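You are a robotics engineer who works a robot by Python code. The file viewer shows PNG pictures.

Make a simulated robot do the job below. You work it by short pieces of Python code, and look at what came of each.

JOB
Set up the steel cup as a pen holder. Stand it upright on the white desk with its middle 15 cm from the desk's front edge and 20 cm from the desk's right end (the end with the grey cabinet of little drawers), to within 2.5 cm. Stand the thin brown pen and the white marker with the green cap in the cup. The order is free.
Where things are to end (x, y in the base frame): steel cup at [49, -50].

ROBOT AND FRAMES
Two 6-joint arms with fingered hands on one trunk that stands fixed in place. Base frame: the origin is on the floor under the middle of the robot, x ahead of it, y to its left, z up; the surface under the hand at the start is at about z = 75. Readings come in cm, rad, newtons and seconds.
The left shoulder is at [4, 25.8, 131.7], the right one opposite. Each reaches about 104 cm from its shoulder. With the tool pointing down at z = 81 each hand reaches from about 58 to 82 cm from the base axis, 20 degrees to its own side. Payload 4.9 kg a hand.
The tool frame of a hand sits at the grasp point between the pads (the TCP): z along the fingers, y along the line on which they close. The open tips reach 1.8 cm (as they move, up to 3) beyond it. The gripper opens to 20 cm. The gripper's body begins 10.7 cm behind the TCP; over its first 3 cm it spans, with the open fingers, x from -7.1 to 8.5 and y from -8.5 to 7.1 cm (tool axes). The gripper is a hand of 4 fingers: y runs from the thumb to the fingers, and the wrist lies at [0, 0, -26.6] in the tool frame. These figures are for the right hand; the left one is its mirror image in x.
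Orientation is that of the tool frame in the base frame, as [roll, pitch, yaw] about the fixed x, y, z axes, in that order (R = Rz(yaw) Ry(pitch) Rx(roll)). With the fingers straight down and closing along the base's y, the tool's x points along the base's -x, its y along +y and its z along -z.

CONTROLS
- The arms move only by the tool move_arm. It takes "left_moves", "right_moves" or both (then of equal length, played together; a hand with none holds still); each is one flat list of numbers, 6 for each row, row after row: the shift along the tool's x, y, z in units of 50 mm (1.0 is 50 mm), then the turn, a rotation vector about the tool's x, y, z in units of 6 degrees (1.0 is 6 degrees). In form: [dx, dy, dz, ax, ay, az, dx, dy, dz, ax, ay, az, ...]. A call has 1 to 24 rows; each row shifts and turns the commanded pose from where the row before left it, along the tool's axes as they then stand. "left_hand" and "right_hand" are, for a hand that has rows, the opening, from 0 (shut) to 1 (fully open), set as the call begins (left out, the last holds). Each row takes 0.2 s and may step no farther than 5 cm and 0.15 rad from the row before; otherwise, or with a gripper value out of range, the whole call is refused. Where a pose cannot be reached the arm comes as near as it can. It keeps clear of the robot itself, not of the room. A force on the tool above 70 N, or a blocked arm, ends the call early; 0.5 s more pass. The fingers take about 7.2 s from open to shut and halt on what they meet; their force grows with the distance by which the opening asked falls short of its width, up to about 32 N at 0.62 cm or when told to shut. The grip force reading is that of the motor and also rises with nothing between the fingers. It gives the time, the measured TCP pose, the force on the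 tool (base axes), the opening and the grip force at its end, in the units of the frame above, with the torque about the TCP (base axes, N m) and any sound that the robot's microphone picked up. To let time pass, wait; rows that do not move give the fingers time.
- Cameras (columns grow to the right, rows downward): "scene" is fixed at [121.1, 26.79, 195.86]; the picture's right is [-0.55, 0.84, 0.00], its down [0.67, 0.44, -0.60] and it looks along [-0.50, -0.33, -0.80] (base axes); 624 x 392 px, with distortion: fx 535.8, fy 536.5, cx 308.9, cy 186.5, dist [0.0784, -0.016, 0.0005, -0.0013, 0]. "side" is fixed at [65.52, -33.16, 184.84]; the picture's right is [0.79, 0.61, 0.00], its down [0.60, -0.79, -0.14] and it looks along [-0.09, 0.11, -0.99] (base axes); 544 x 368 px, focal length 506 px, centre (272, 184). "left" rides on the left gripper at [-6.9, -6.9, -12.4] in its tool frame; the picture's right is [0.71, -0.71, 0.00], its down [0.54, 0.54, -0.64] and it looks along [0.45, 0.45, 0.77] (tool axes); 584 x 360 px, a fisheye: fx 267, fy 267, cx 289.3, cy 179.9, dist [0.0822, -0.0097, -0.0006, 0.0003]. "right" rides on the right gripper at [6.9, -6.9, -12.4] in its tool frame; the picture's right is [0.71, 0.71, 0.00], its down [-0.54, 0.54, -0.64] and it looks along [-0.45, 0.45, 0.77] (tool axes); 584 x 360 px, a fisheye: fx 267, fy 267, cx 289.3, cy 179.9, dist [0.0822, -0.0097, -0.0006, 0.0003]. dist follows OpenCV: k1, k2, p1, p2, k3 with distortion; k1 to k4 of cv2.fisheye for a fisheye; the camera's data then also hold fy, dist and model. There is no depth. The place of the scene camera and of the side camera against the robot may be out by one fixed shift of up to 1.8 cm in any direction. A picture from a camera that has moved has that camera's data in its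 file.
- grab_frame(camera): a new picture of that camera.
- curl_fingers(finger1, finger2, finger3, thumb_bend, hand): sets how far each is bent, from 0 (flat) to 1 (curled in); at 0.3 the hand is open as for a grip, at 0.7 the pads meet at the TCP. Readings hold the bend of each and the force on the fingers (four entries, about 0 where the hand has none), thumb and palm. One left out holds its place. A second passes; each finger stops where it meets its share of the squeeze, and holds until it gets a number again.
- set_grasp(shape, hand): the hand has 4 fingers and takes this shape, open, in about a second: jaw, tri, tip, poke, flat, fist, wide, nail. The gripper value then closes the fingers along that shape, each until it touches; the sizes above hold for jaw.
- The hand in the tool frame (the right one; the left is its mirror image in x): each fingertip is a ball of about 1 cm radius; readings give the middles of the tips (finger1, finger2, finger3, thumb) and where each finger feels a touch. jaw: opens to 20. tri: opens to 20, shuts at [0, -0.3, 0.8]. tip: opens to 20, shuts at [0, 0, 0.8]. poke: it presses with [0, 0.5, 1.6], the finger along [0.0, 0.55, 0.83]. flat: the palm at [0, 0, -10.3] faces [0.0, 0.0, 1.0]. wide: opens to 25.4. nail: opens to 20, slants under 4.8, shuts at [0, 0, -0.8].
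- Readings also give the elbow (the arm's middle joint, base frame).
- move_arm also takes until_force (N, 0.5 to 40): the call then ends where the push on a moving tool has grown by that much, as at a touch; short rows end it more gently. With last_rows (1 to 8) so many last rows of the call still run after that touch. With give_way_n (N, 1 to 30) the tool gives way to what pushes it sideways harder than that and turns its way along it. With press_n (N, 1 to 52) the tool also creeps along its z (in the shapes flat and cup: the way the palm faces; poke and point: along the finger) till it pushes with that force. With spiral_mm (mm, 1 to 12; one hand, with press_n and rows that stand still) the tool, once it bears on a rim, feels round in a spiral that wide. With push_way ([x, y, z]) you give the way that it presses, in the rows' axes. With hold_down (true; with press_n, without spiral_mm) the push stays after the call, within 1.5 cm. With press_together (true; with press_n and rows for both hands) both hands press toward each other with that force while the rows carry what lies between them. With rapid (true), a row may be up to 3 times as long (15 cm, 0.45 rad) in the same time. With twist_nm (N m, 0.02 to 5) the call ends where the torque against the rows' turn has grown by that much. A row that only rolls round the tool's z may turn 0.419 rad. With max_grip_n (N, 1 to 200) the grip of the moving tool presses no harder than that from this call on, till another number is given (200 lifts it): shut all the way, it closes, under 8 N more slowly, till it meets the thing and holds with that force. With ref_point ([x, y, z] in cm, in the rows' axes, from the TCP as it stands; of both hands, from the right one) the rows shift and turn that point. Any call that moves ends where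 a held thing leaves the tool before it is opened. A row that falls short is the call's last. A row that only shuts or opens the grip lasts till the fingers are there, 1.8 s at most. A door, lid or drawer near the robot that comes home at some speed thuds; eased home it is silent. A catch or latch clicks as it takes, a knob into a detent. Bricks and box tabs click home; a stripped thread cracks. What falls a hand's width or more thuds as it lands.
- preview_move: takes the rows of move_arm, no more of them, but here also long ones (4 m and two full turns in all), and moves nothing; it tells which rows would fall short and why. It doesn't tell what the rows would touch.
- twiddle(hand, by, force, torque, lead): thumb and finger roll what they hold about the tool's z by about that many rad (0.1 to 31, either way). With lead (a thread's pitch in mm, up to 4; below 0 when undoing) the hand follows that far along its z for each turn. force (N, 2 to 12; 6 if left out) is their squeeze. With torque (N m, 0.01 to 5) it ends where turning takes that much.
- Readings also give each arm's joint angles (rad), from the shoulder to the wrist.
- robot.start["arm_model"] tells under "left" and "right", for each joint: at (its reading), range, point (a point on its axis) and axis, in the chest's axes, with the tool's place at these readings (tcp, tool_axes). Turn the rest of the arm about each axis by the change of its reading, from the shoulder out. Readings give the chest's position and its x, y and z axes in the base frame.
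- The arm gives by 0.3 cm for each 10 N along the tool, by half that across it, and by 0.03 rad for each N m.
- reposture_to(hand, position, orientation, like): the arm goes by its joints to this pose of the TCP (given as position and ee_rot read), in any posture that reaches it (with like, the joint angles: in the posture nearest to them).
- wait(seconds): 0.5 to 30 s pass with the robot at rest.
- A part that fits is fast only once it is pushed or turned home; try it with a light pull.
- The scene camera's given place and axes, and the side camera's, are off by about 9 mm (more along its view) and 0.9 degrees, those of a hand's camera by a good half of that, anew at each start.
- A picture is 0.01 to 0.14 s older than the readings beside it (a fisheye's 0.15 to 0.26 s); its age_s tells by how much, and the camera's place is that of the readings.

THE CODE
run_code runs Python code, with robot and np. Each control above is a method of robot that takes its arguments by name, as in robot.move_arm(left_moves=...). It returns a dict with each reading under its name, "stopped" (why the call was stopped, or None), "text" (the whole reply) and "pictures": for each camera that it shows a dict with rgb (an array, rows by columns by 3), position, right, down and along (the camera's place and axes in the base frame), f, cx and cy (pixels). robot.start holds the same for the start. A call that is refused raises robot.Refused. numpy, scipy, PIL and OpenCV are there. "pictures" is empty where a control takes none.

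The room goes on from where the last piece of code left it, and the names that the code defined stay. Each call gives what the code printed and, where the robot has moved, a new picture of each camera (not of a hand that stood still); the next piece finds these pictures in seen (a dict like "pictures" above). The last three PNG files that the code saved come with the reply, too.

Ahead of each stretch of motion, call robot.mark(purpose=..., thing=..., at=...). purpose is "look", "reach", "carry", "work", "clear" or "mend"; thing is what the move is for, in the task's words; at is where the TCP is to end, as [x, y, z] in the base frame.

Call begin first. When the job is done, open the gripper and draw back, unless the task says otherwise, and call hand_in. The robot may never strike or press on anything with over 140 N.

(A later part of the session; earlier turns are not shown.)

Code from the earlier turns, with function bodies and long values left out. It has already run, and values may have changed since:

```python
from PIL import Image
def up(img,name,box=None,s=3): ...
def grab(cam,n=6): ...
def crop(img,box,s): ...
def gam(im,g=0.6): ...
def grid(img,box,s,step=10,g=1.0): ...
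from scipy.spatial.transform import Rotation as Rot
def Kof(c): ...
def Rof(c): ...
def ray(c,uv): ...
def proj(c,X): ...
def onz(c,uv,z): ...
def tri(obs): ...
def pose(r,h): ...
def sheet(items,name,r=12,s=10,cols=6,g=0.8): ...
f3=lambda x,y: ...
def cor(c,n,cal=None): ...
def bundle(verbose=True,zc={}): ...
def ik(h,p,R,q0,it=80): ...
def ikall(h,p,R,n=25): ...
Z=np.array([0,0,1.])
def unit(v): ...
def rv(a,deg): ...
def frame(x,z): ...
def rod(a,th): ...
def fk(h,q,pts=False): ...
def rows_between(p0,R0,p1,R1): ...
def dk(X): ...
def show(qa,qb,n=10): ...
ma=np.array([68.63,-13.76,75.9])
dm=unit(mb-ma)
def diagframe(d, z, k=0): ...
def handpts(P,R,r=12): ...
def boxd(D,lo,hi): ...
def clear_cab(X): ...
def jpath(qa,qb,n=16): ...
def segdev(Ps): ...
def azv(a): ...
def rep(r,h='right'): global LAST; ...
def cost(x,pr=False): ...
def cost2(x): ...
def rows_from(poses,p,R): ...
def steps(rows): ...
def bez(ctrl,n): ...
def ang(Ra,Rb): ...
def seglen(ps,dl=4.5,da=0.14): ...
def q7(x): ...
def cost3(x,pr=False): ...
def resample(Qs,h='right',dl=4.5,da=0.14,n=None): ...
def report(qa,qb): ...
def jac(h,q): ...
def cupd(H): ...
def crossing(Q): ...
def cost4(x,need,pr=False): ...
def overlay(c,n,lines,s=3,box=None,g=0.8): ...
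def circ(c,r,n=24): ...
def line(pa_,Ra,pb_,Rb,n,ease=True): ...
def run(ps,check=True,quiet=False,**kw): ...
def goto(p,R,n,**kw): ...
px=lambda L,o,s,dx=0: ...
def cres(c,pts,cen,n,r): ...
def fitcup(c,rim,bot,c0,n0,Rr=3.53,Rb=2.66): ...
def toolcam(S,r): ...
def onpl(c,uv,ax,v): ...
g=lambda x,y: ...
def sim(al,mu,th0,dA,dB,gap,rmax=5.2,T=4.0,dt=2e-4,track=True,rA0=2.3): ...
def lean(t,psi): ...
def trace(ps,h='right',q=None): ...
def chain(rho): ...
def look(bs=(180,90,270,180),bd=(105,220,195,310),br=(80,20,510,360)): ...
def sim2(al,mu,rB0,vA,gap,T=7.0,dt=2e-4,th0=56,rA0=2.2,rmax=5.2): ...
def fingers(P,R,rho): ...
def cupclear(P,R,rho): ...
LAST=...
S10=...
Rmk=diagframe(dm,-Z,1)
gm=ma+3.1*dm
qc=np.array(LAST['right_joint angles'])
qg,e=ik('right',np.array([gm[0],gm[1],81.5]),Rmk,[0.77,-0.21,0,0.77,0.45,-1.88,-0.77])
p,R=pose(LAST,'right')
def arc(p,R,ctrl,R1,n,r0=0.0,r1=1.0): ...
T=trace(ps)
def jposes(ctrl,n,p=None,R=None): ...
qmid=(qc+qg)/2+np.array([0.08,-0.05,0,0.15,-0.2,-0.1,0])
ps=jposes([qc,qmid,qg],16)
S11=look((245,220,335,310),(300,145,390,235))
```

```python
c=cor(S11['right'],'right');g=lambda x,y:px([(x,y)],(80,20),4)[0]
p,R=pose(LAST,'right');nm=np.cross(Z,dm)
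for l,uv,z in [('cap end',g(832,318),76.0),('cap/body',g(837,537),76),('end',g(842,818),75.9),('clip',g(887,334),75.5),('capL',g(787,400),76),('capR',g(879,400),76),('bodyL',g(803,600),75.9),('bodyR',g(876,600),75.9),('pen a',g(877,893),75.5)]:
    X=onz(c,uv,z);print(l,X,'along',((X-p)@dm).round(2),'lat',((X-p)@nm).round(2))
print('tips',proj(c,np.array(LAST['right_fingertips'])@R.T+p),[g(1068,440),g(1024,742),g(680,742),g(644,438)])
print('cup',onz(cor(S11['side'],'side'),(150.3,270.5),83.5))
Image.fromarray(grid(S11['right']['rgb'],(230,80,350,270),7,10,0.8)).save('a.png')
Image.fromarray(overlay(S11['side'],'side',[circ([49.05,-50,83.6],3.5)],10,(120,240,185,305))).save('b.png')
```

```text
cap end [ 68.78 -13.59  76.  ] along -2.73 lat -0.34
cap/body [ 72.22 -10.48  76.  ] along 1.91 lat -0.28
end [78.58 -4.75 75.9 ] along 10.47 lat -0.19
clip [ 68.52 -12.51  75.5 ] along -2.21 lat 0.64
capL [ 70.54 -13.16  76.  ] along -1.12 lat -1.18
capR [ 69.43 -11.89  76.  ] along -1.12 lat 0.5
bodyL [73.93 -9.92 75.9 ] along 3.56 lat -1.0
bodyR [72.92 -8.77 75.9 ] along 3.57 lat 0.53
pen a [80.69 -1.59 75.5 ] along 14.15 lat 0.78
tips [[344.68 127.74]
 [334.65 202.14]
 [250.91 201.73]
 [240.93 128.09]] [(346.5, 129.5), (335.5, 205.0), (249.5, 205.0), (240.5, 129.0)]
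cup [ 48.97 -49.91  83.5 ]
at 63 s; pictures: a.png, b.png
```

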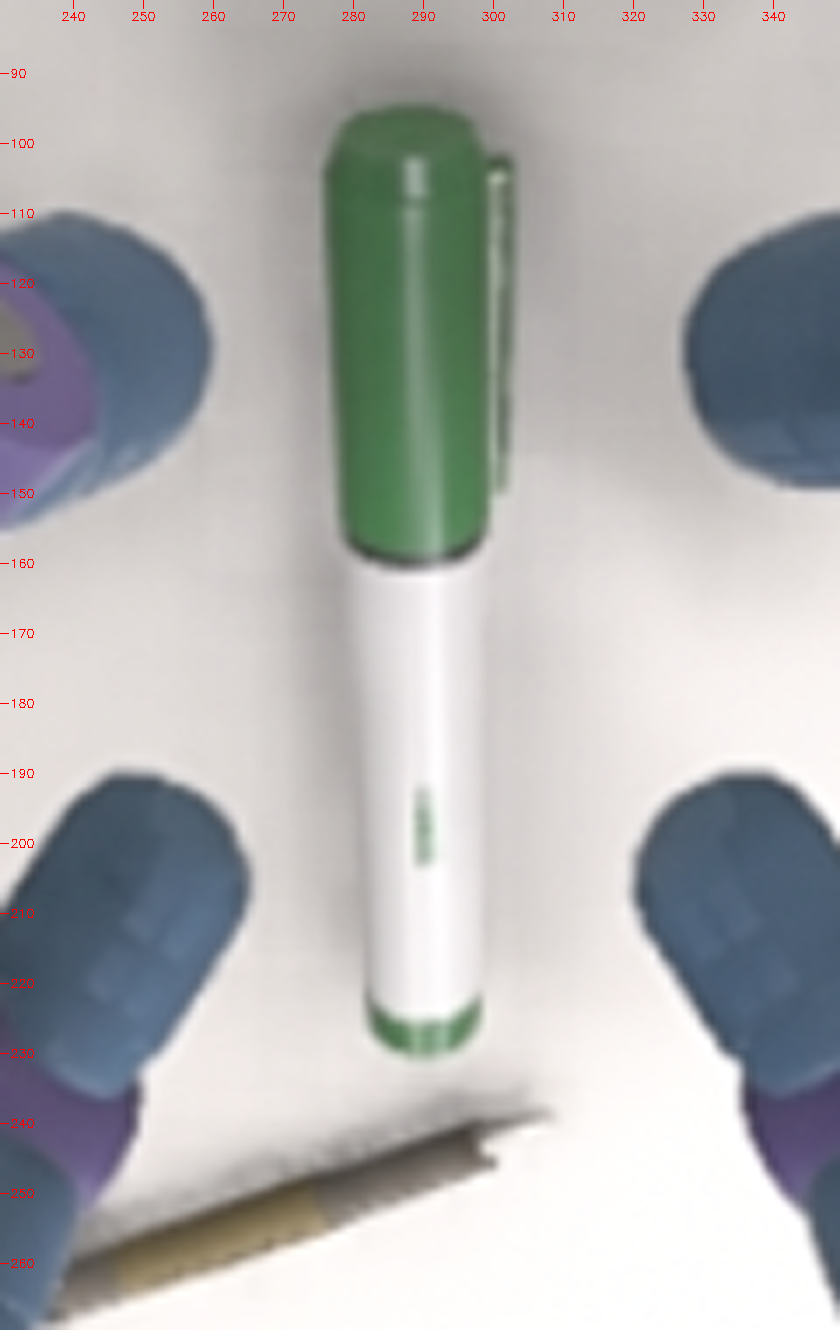

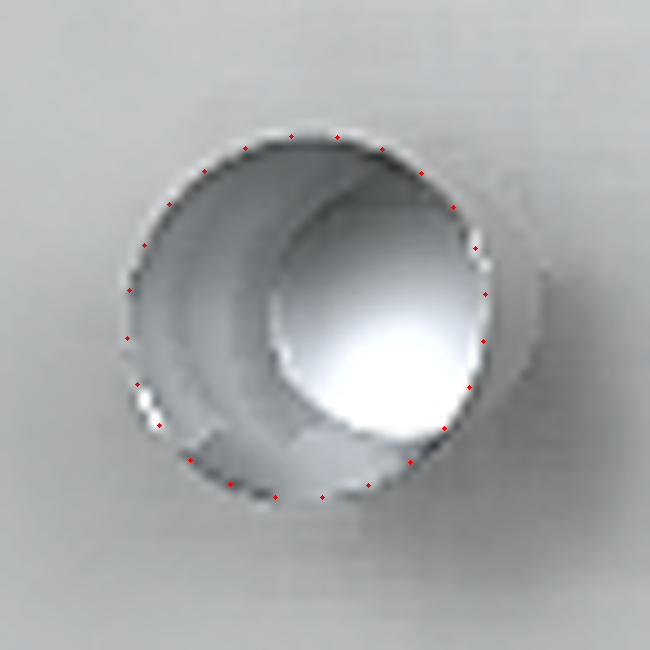

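```python
gm=p+1.0*dm-0.25*nm;gm[2]=77.12
robot.mark(purpose='reach',thing='white marker with the green cap',at=gm.tolist())
r=goto(gm,Rmk,8,right_hand=0.24,until_force=3)
print(gm)
```

```text
t 65.0 stopped None
  position [71.69, -11.04, 77.27]
  ee_rot [-3.139, -0.001, 3.08]
  contact_force [0.7, 0.8, -0.3]
  wrist_torque [-0.01, 0.04, 0.02]
  width 4.79
  grasp_force 0.0
  bend [0.61, 0.61, 0.61, 0.6]
  finger forces [0.1, 0.0, 0.0, 0.1, 0.0, 0.1]
  fingertips [[3.36, -0.05, 0.81], [0.05, 3.32, 0.84], [-3.39, -0.01, 0.75], [0.05, -3.36, 0.82]]
  joint angles [0.815, -0.213, 0.0, 0.693, 0.436, -1.843, -0.761]
  right joints allow a turn about the tool's z of [3.665, -2.094]
[ 71.52 -11.06  77.12]
at 65 s; pictures: scene, right, side
```

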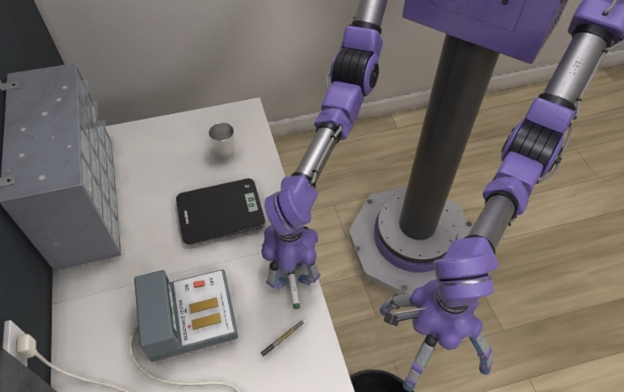

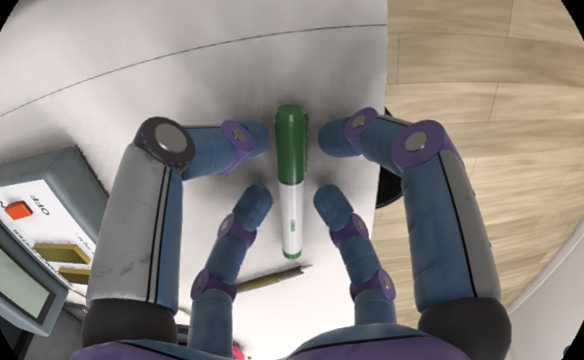

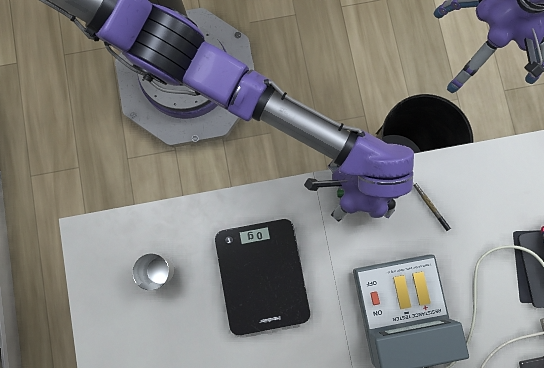

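```python
S12={'right':grab('right',3)};r12=LAST
r=robot.move_arm(right_moves=[0,0,0.045,0,0,0]+[0]*6*6,right_hand=0.0,max_grip_n=4);rep(r)
S13=look((245,220,335,310),(300,145,390,235),(180,70,410,300))
```

```text
t 66.8 stopped None
  position [71.68, -11.19, 76.95]
  ee_rot [-3.139, 0.001, 3.08]
  contact_force [0.0, 0.3, -0.4]
  wrist_torque [0.05, 0.03, -0.03]
  width 2.9
  grasp_force 4.2
  bend [0.64, 0.65, 0.66, 0.64]
  finger forces [3.3, 2.7, 2.5, 0.0, 3.2, 0.0]
  fingertips [[2.53, 0.11, 0.8], [0.12, 2.22, 0.79], [-2.14, -0.09, 0.66], [0.0, -2.4, 0.79]]
  joint angles [0.808, -0.211, 0.0, 0.698, 0.435, -1.838, -0.764]
  left_mean force [0.2, 0.03, 0.01]
  right_mean force [0.13, 0.06, 0.39]
  right_touch [[1.95, -0.37, 0.82], [-0.54, 1.68, 0.93], [-1.61, 0.47, 0.94], [0.63, -1.8, 0.98]]
  right joints allow a turn about the tool's z of [3.665, -2.094]
at 67 s; pictures: scene, right, side, a.png, b.png
```

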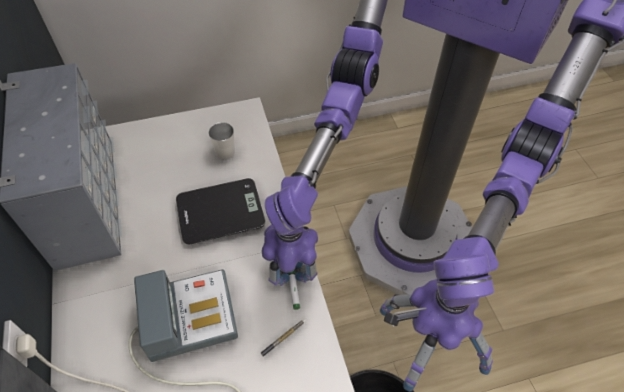

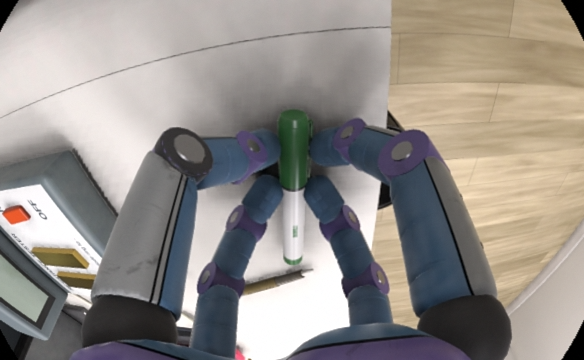

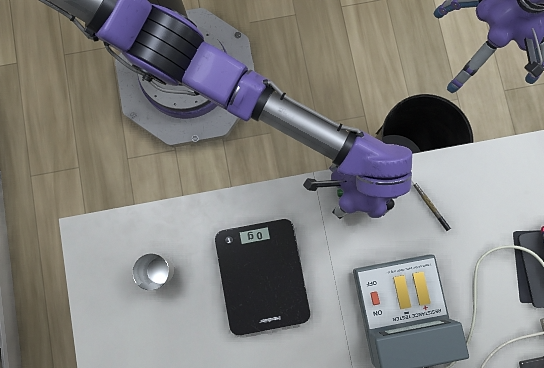

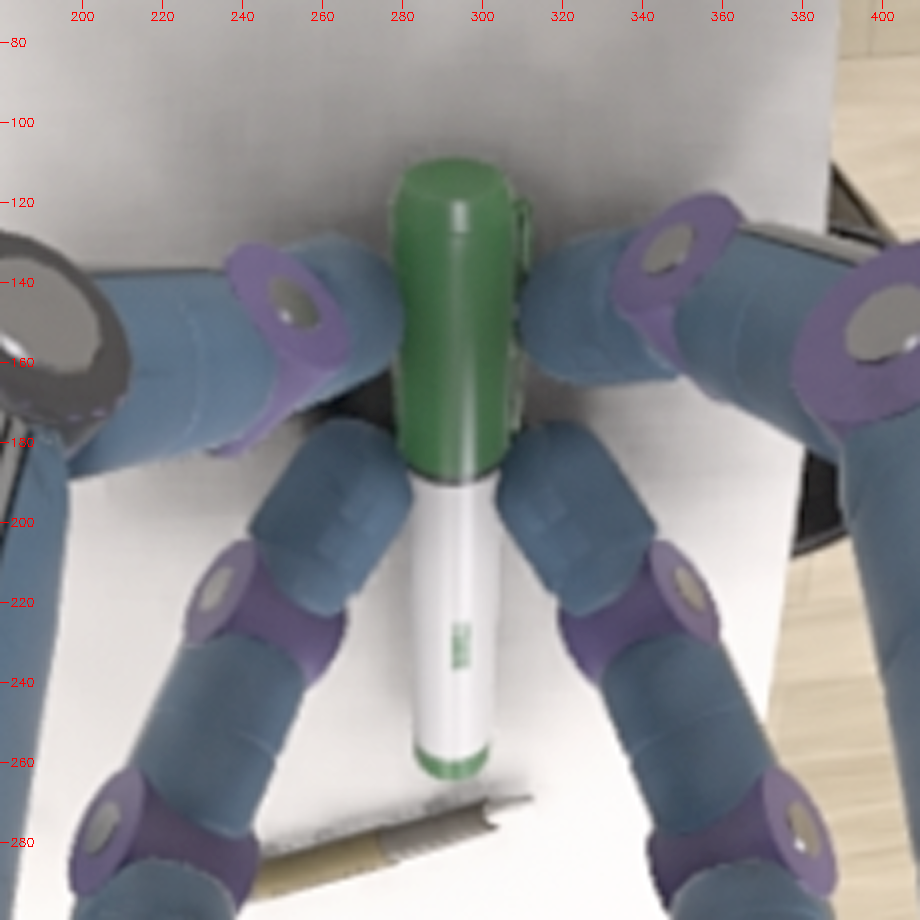

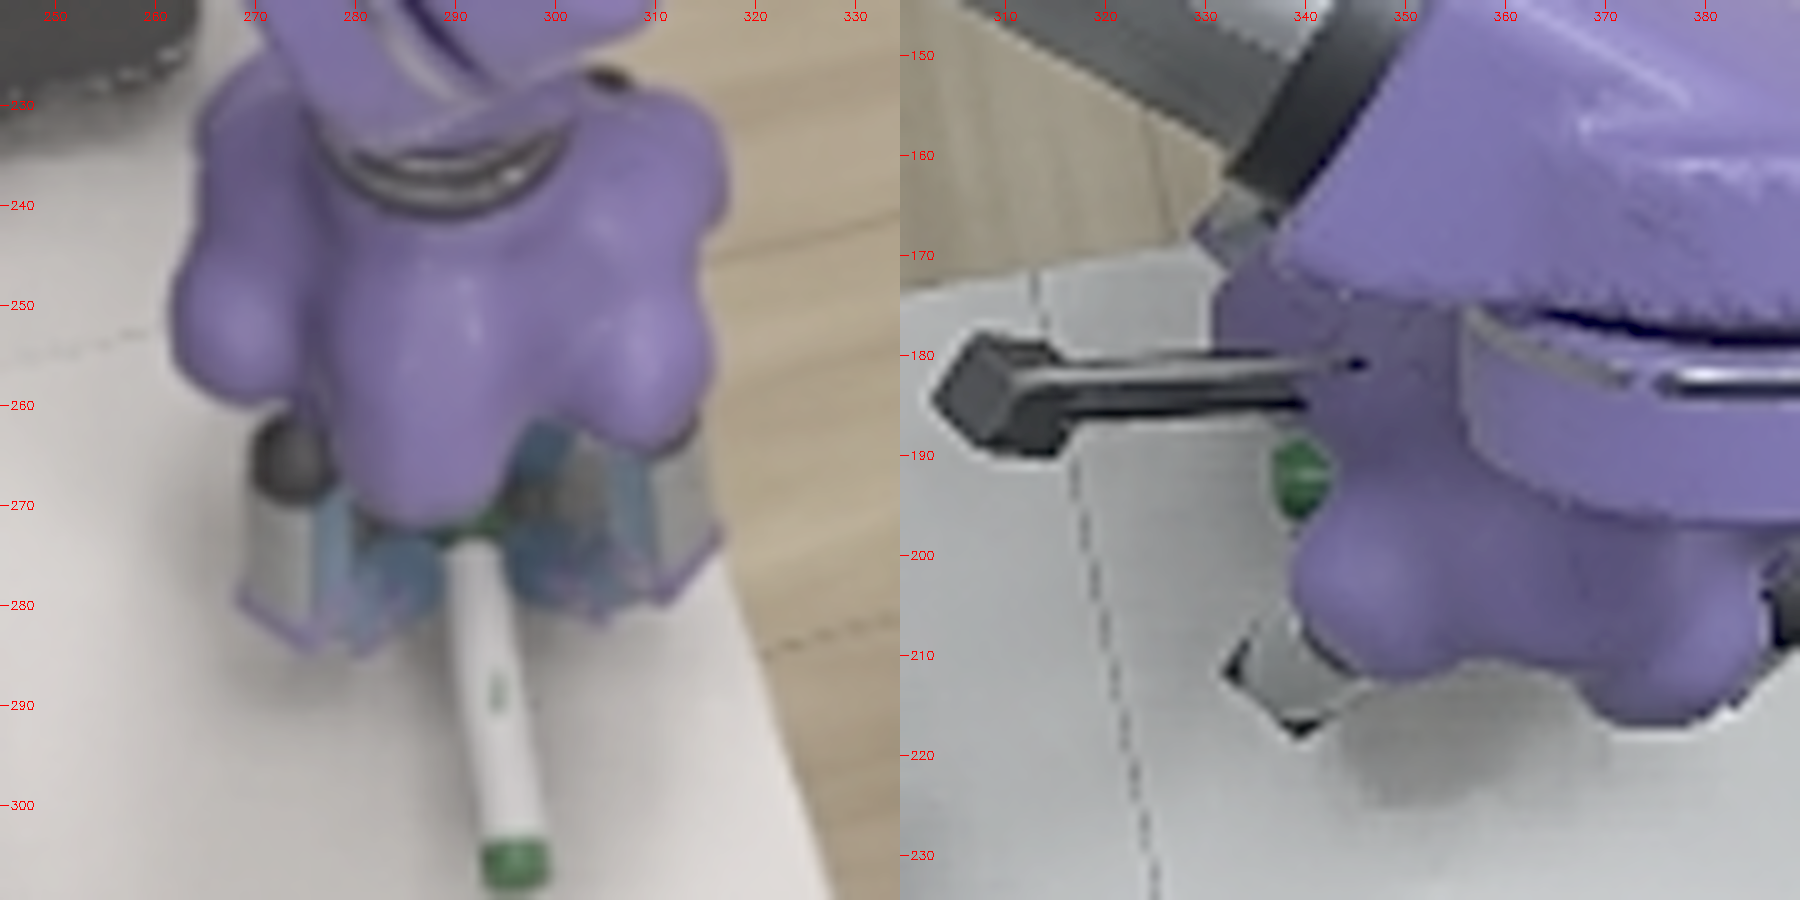

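```python
p,R=pose(LAST,'right')
robot.mark(purpose='carry',thing='white marker with the green cap',at=[49.05,-49.5,88.3])
r=run(arc(p,R,[p+[0,0,2],p+[-0.3,-2,4]],R,5))
S14=look((245,220,335,310),(300,145,390,235),(180,70,410,300))
```

```text
t 68.2 stopped None
  position [71.54, -13.28, 80.87]
  ee_rot [-3.139, 0.001, 3.08]
  contact_force [1.0, 0.1, -0.4]
  wrist_torque [-0.04, 0.01, 0.0]
  width 2.85
  grasp_force 4.2
  bend [0.64, 0.65, 0.65, 0.64]
  finger forces [4.1, 2.3, 2.5, 0.0, 3.6, 0.1]
  fingertips [[2.53, 0.11, 0.8], [0.05, 2.23, 0.66], [-2.23, -0.05, 0.81], [0.01, -2.31, 0.83]]
  joint angles [0.775, -0.192, 0.0, 0.864, 0.534, -2.021, -0.709]
  right_touch [[2.04, -0.44, 0.99], [-0.44, 1.65, 0.96], [-1.63, 0.51, 0.98], [0.62, -1.77, 0.91]]
  right joints allow a turn about the tool's z of [3.665, -2.269]
at 68 s; pictures: scene, right, side, a.png, b.png
```

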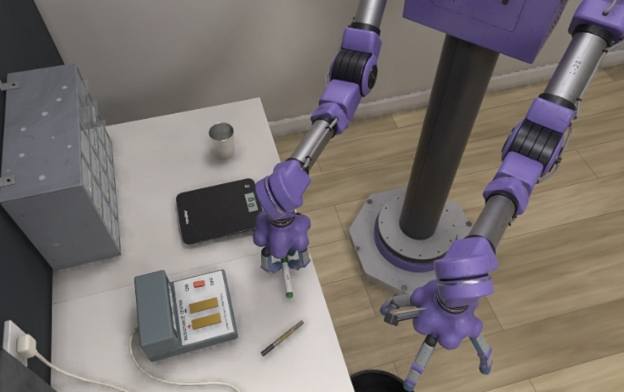

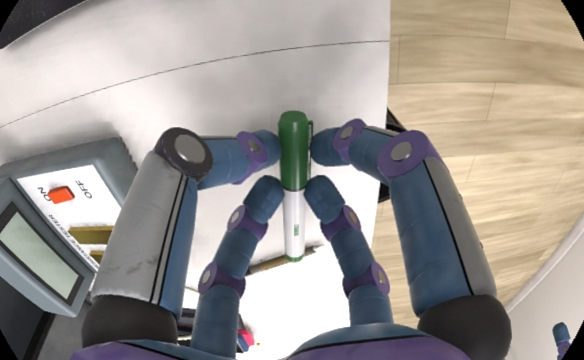

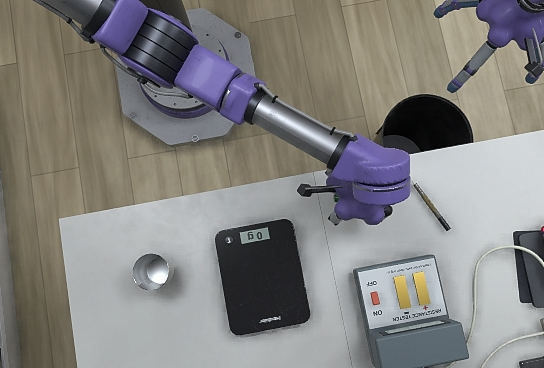

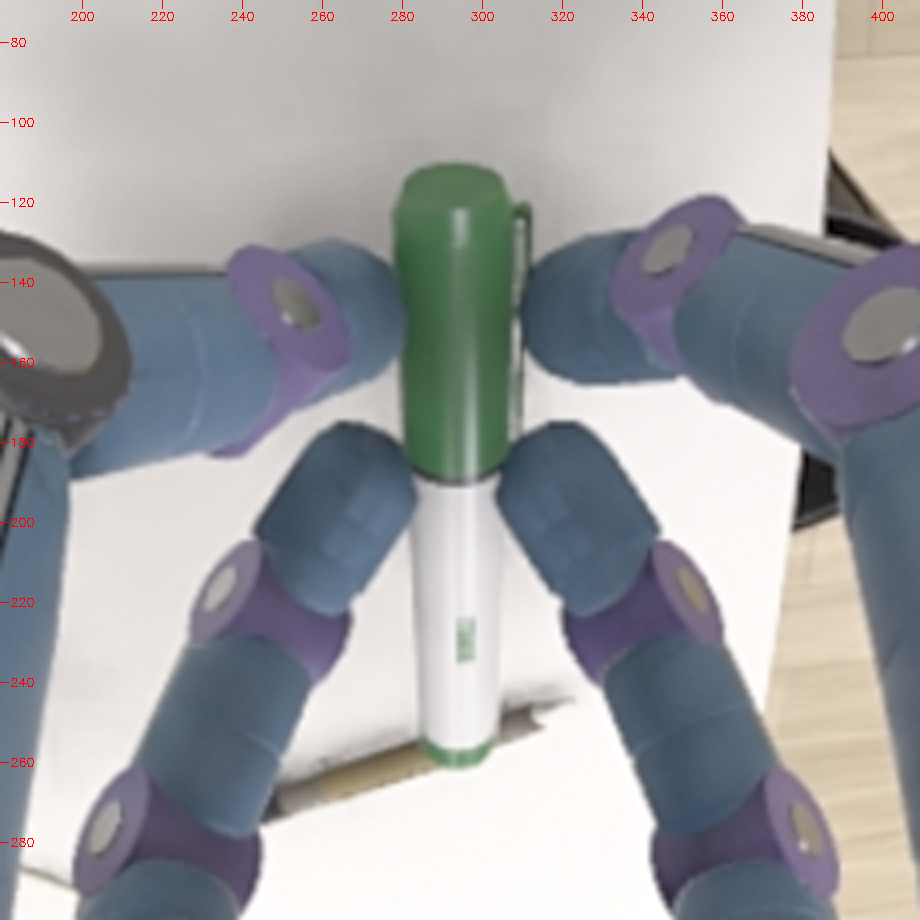

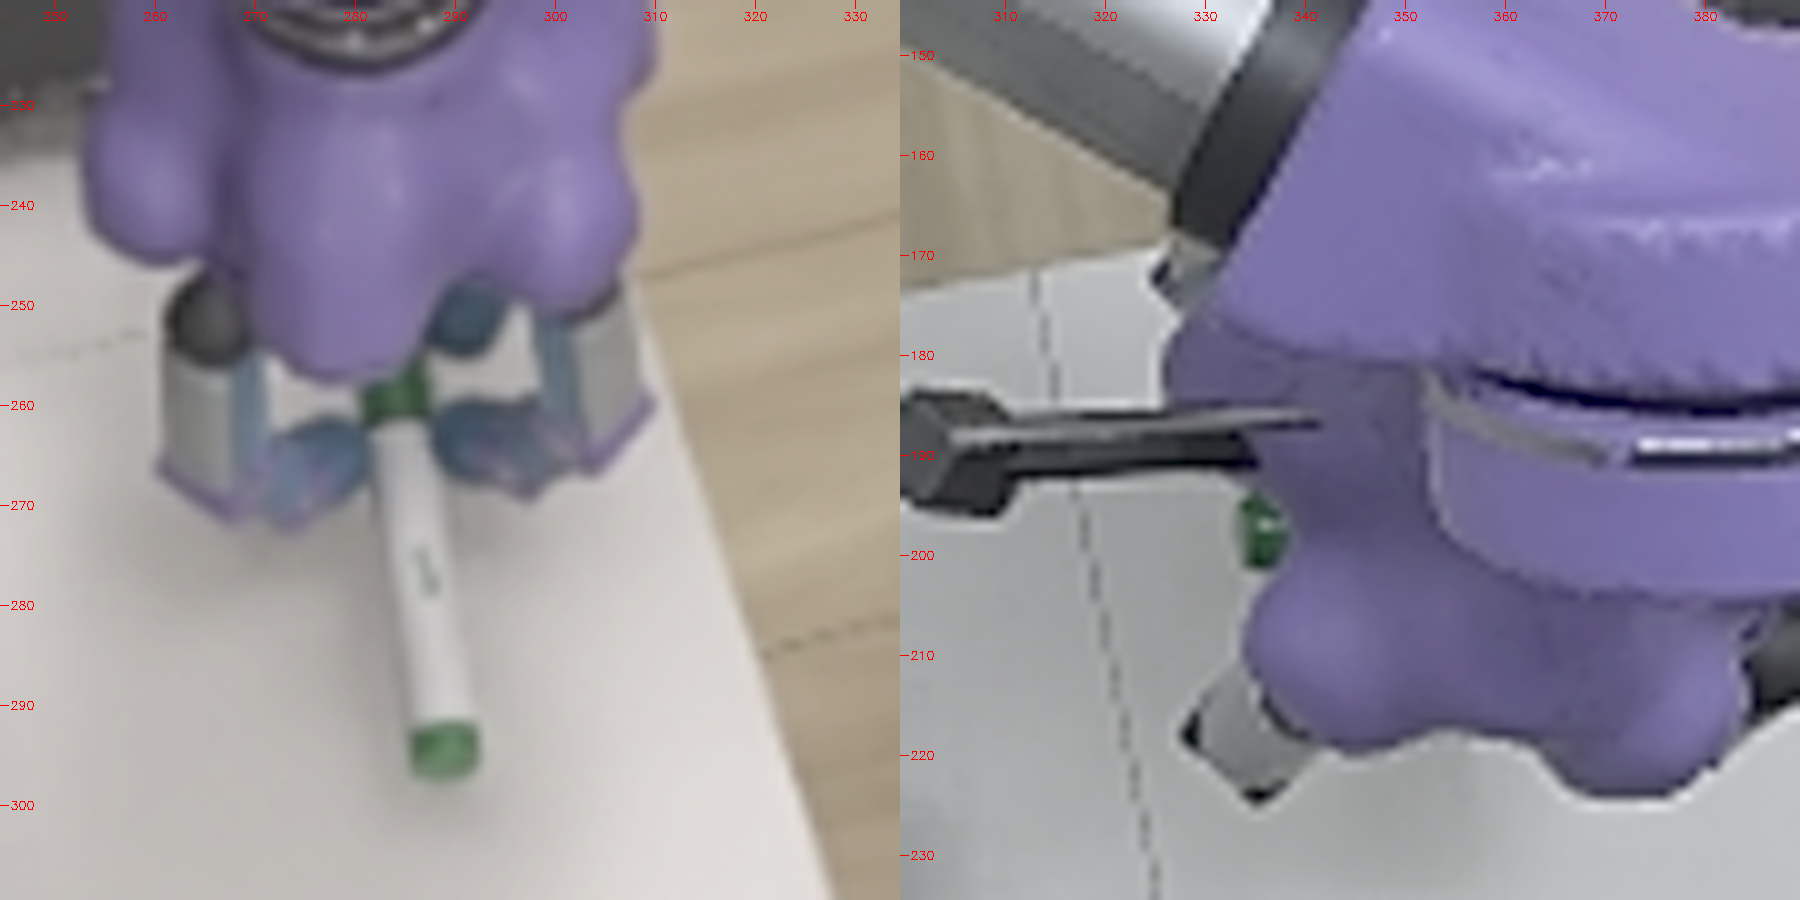

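```python
CUP=np.array([49.05,-50.0,83.6])
dt_=unit([-1,1,0]);endt=9.5*dt_+np.array([0,0,1.5]);topt=-3.8*dt_+np.array([0,0,1.0])
qc=np.array(LAST['right_joint angles'])
Rp=diagframe(-Z,lean(78,-78),1)
midt=5.0*dt_+np.array([0,0,1.33])
pp=CUP-Rp@midt;pp[2]=95.2;pp[:2]+=-0.7*azv(-78)[:2]*-1
qp,e=ik('right',pp,Rp,[-0.1,0,0,1.8,-0.8,-1.7,-2]);print(qp,e,pp,pp+Rp@endt)
qmid=(qc+qp)/2+np.array([0.08,-0.03,0,0.12,0,0,0])
ps=jposes([qc,qmid,qp],20)
for a,b in ps: print(a,b[:,2],'end',a+b@endt,dk(a)[1].round(1),np.linalg.norm((a+b@endt-CUP)[:2]).round(1))
print(steps(rows_from(ps,*pose(LAST,'right'))))
```

```text
[-0.08 -0.03  0.    1.89 -0.83 -1.7  -2.13] 0.00159162441111424 [ 49.14 -50.43  95.2 ] [ 49.04 -49.93  85.6 ]
[ 71.84 -14.86  81.15] [ 0.03 -0.04 -1.  ] end [78.81 -8.42 79.62] 8.6 51.1
[ 72.07 -16.68  81.31] [ 0.07 -0.09 -0.99] end [ 78.85 -10.06  79.69] 10.0 49.8
[ 72.17 -18.8   81.54] [ 0.11 -0.14 -0.98] end [ 78.72 -11.99  79.74] 11.5 48.2
[ 72.07 -21.16  81.84] [ 0.14 -0.2  -0.97] end [ 78.37 -14.2   79.76] 12.9 46.3
[ 71.72 -23.73  82.22] [ 0.17 -0.27 -0.95] end [ 77.75 -16.66  79.74] 14.4 44.0
[ 71.09 -26.44  82.71] [ 0.2  -0.34 -0.92] end [ 76.83 -19.33  79.71] 15.7 41.4
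[ 70.16 -29.22  83.29] [ 0.23 -0.41 -0.88] end [ 75.59 -22.15  79.67] 16.8 38.5
[ 68.94 -31.99  83.96] [ 0.24 -0.49 -0.84] end [ 74.04 -25.07  79.65] 17.7 35.3
[ 67.46 -34.67  84.74] [ 0.25 -0.56 -0.79] end [ 72.22 -28.01  79.68] 18.4 31.9
[ 65.78 -37.2   85.6 ] [ 0.26 -0.62 -0.74] end [ 70.17 -30.91  79.79] 18.8 28.5
[ 63.95 -39.54  86.53] [ 0.26 -0.68 -0.68] end [ 67.93 -33.72  79.99] 19.0 24.9
[ 62.03 -41.66  87.53] [ 0.25 -0.74 -0.62] end [ 65.58 -36.39  80.31] 18.9 21.4
[ 60.08 -43.53  88.57] [ 0.25 -0.79 -0.56] end [ 63.16 -38.87  80.74] 18.7 18.0
[ 58.15 -45.15  89.63] [ 0.24 -0.83 -0.5 ] end [ 60.75 -41.15  81.28] 18.3 14.7
[ 56.29 -46.54  90.69] [ 0.23 -0.87 -0.45] end [ 58.39 -43.2   81.92] 17.9 11.6
[ 54.54 -47.69  91.73] [ 0.22 -0.89 -0.39] end [ 56.15 -45.01  82.63] 17.3 8.7
[ 52.93 -48.64  92.72] [ 0.22 -0.92 -0.34] end [ 54.05 -46.59  83.39] 16.7 6.1
[ 51.48 -49.39  93.64] [ 0.21 -0.93 -0.29] end [ 52.15 -47.93  84.16] 16.1 3.7
[ 50.21 -49.98  94.48] [ 0.21 -0.95 -0.24] end [ 50.47 -49.04  84.91] 15.6 1.7
[ 49.14 -50.43  95.2 ] [ 0.2  -0.96 -0.21] end [ 49.04 -49.93  85.6 ] 15.1 0.1
(np.float64(3.1609289476640723), np.float64(0.10944437926746017))
at 68 s; pictures: none, as the robot has not moved
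```

```python
bump=np.interp(np.arange(20),[0,6,10,13,15,16,17,18,19],[0,0.8,2.0,3.0,3.2,2.9,2.3,1.3,0])
ps2=[(a+Z*h,b) for (a,b),h in zip(ps,bump)]
T=trace(ps2);print(T.min(0),T.max(0))
rows=rows_from(ps2,*pose(LAST,'right'));assert 'every row' in robot.preview_move(right_moves=rows)['text']
robot.mark(purpose='carry',thing='white marker with the green cap',at=[49.05,-50.0,88.3])
r=robot.move_arm(right_moves=rows);rep(r)
S15=look((180,75,270,165),(105,220,195,310),(180,70,410,330))
```

```text
[-0.08 -0.19  0.    0.91 -0.83 -2.01 -2.13  0.  ] [ 0.75 -0.03  0.    1.9   0.48 -1.7  -0.76  0.  ]
t 72.6 stopped None
  position [49.35, -50.51, 95.15]
  ee_rot [-1.871, -0.763, -2.718]
  contact_force [0.2, 0.6, 0.1]
  wrist_torque [-0.02, 0.04, -0.03]
  width 2.91
  grasp_force 4.4
  bend [0.64, 0.65, 0.65, 0.64]
  finger forces [4.6, 2.7, 2.7, 0.0, 4.2, 0.0]
  fingertips [[2.53, 0.11, 0.8], [0.1, 2.18, 0.72], [-2.13, -0.04, 0.64], [0.01, -2.31, 0.83]]
  joint angles [-0.073, -0.024, 0.0, 1.892, -0.813, -1.698, -2.135]
  right_touch [[2.02, -0.39, 0.84], [-0.44, 1.76, 1.06], [-1.59, 0.49, 1.08], [0.54, -1.79, 0.96]]
  right joints allow a turn about the tool's z of [5.061, -0.873]
at 73 s; pictures: scene, right, side, a.png, b.png
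```

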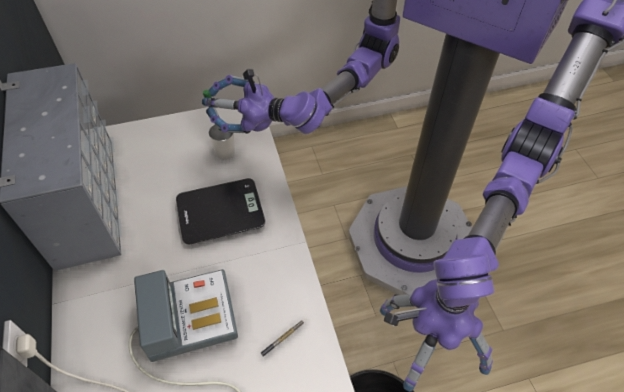

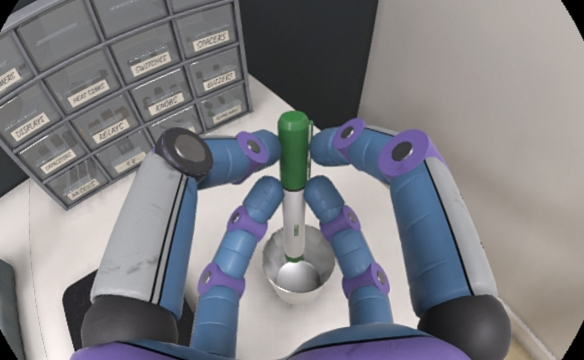

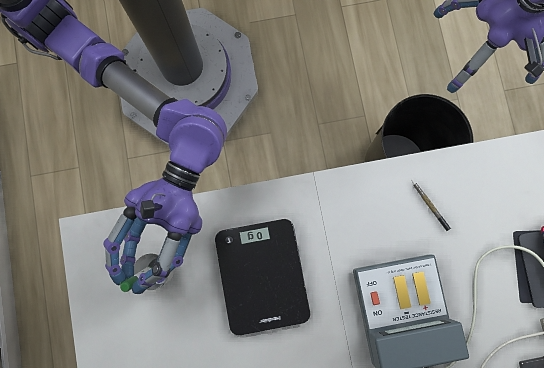

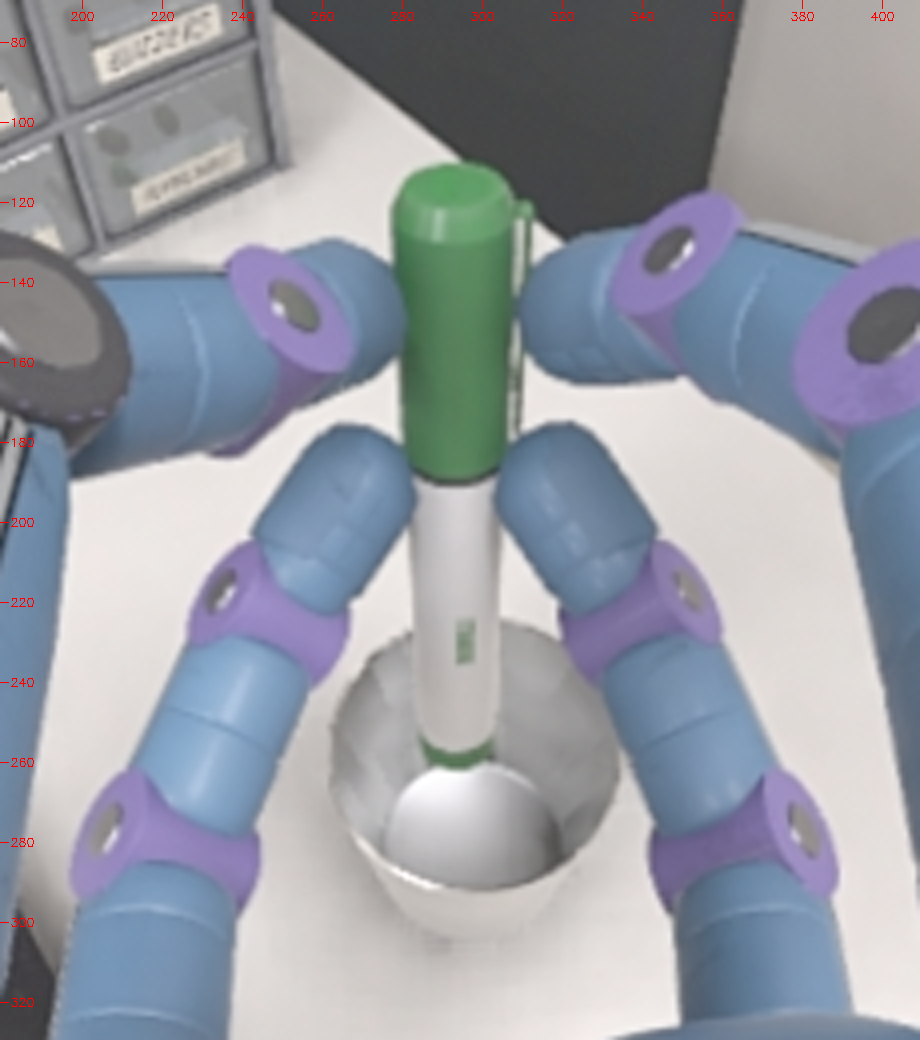

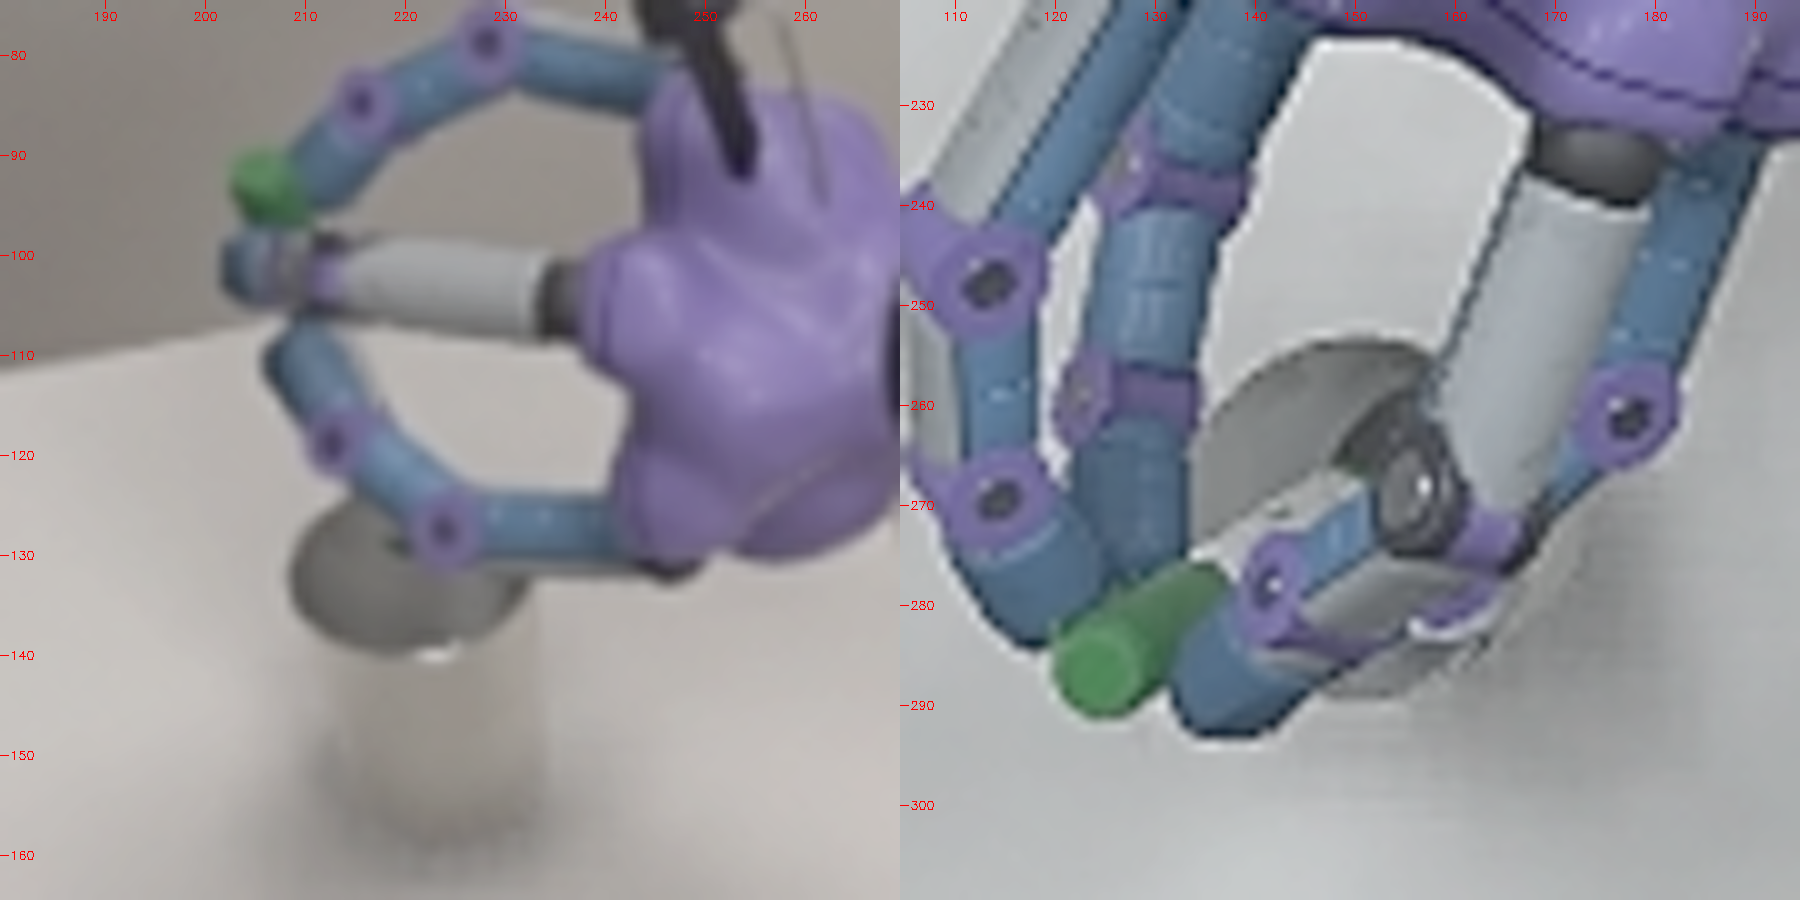

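```python
p,R=pose(LAST,'right')
print(proj(cor(S15['right'],'right'),[p+R@endt,p+R@topt]))
best={}
for t in (66,70,74,78):
  for off in (-1.0,-0.3,0.4):
    Rr=diagframe(-Z,lean(t,-78),1)
    for ze in np.arange(75.5,82,0.1):
        P=np.array([*(CUP+off*azv(-78))[:2],ze])-Rr@endt
        if cupclear(P,Rr,3.3)[0].min()>0.55: break
    best[t,off]=(P,Rr);print(t,off,round(ze,1),P,(P+Rr@(4*dt_+[0,0,1.3])-CUP)@azv(-78))
P,Rr=best[74,-0.3]
robot.mark(purpose='carry',thing='white marker with the green cap',at=P.tolist())
r=goto(P,Rr,8)
S16=look((180,75,270,165),(105,220,195,310),(180,70,410,330))
```

```text
[[290.48 250.97]
 [290.99 112.69]]
66 -1.0 78.8 [ 49.36 -51.46  88.09] 1.0543424453883783
66 -0.3 78.8 [ 49.51 -52.15  88.09] 1.7543424453883774
66 0.4 78.8 [ 49.65 -52.83  88.09] 2.454342445388375
70 -1.0 78.8 [ 49.22 -50.82  88.24] 0.6931722641339941
70 -0.3 78.9 [ 49.37 -51.51  88.34] 1.3931722641339932
70 0.4 78.9 [ 49.52 -52.19  88.34] 2.0931722641339907
74 -1.0 78.8 [ 49.09 -50.17  88.35] 0.32375311780583194
74 -0.3 78.9 [ 49.23 -50.86  88.45] 1.023753117805831
74 0.4 78.9 [ 49.38 -51.54  88.45] 1.7237531178058287
78 -1.0 78.8 [ 48.95 -49.52  88.4 ] -0.05211522064908392
78 -0.3 78.9 [ 49.09 -50.2   88.5 ] 0.6478847793509152
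78 0.4 79.0 [ 49.24 -50.89  88.6 ] 1.3478847793509128
t 74.6 stopped None
  position [48.92, -50.73, 88.48]
  ee_rot [-1.959, -0.746, -2.659]
  contact_force [-0.1, 0.2, -0.2]
  wrist_torque [-0.03, 0.0, -0.02]
  width 2.91
  grasp_force 4.3
  bend [0.64, 0.65, 0.65, 0.64]
  finger forces [4.6, 2.8, 2.7, 0.0, 4.2, 0.0]
  fingertips [[2.53, 0.11, 0.8], [0.1, 2.18, 0.72], [-2.13, -0.04, 0.64], [0.01, -2.31, 0.83]]
  joint angles [-0.094, 0.002, 0.0, 1.787, -0.75, -1.682, -2.023]
  right_touch [[1.94, -0.3, 0.85], [-0.55, 1.7, 1.04], [-1.59, 0.54, 1.04], [0.51, -1.91, 0.92]]
  right joints allow a turn about the tool's z of [4.887, -0.873]
at 75 s; pictures: scene, right, side, a.png, b.png
```

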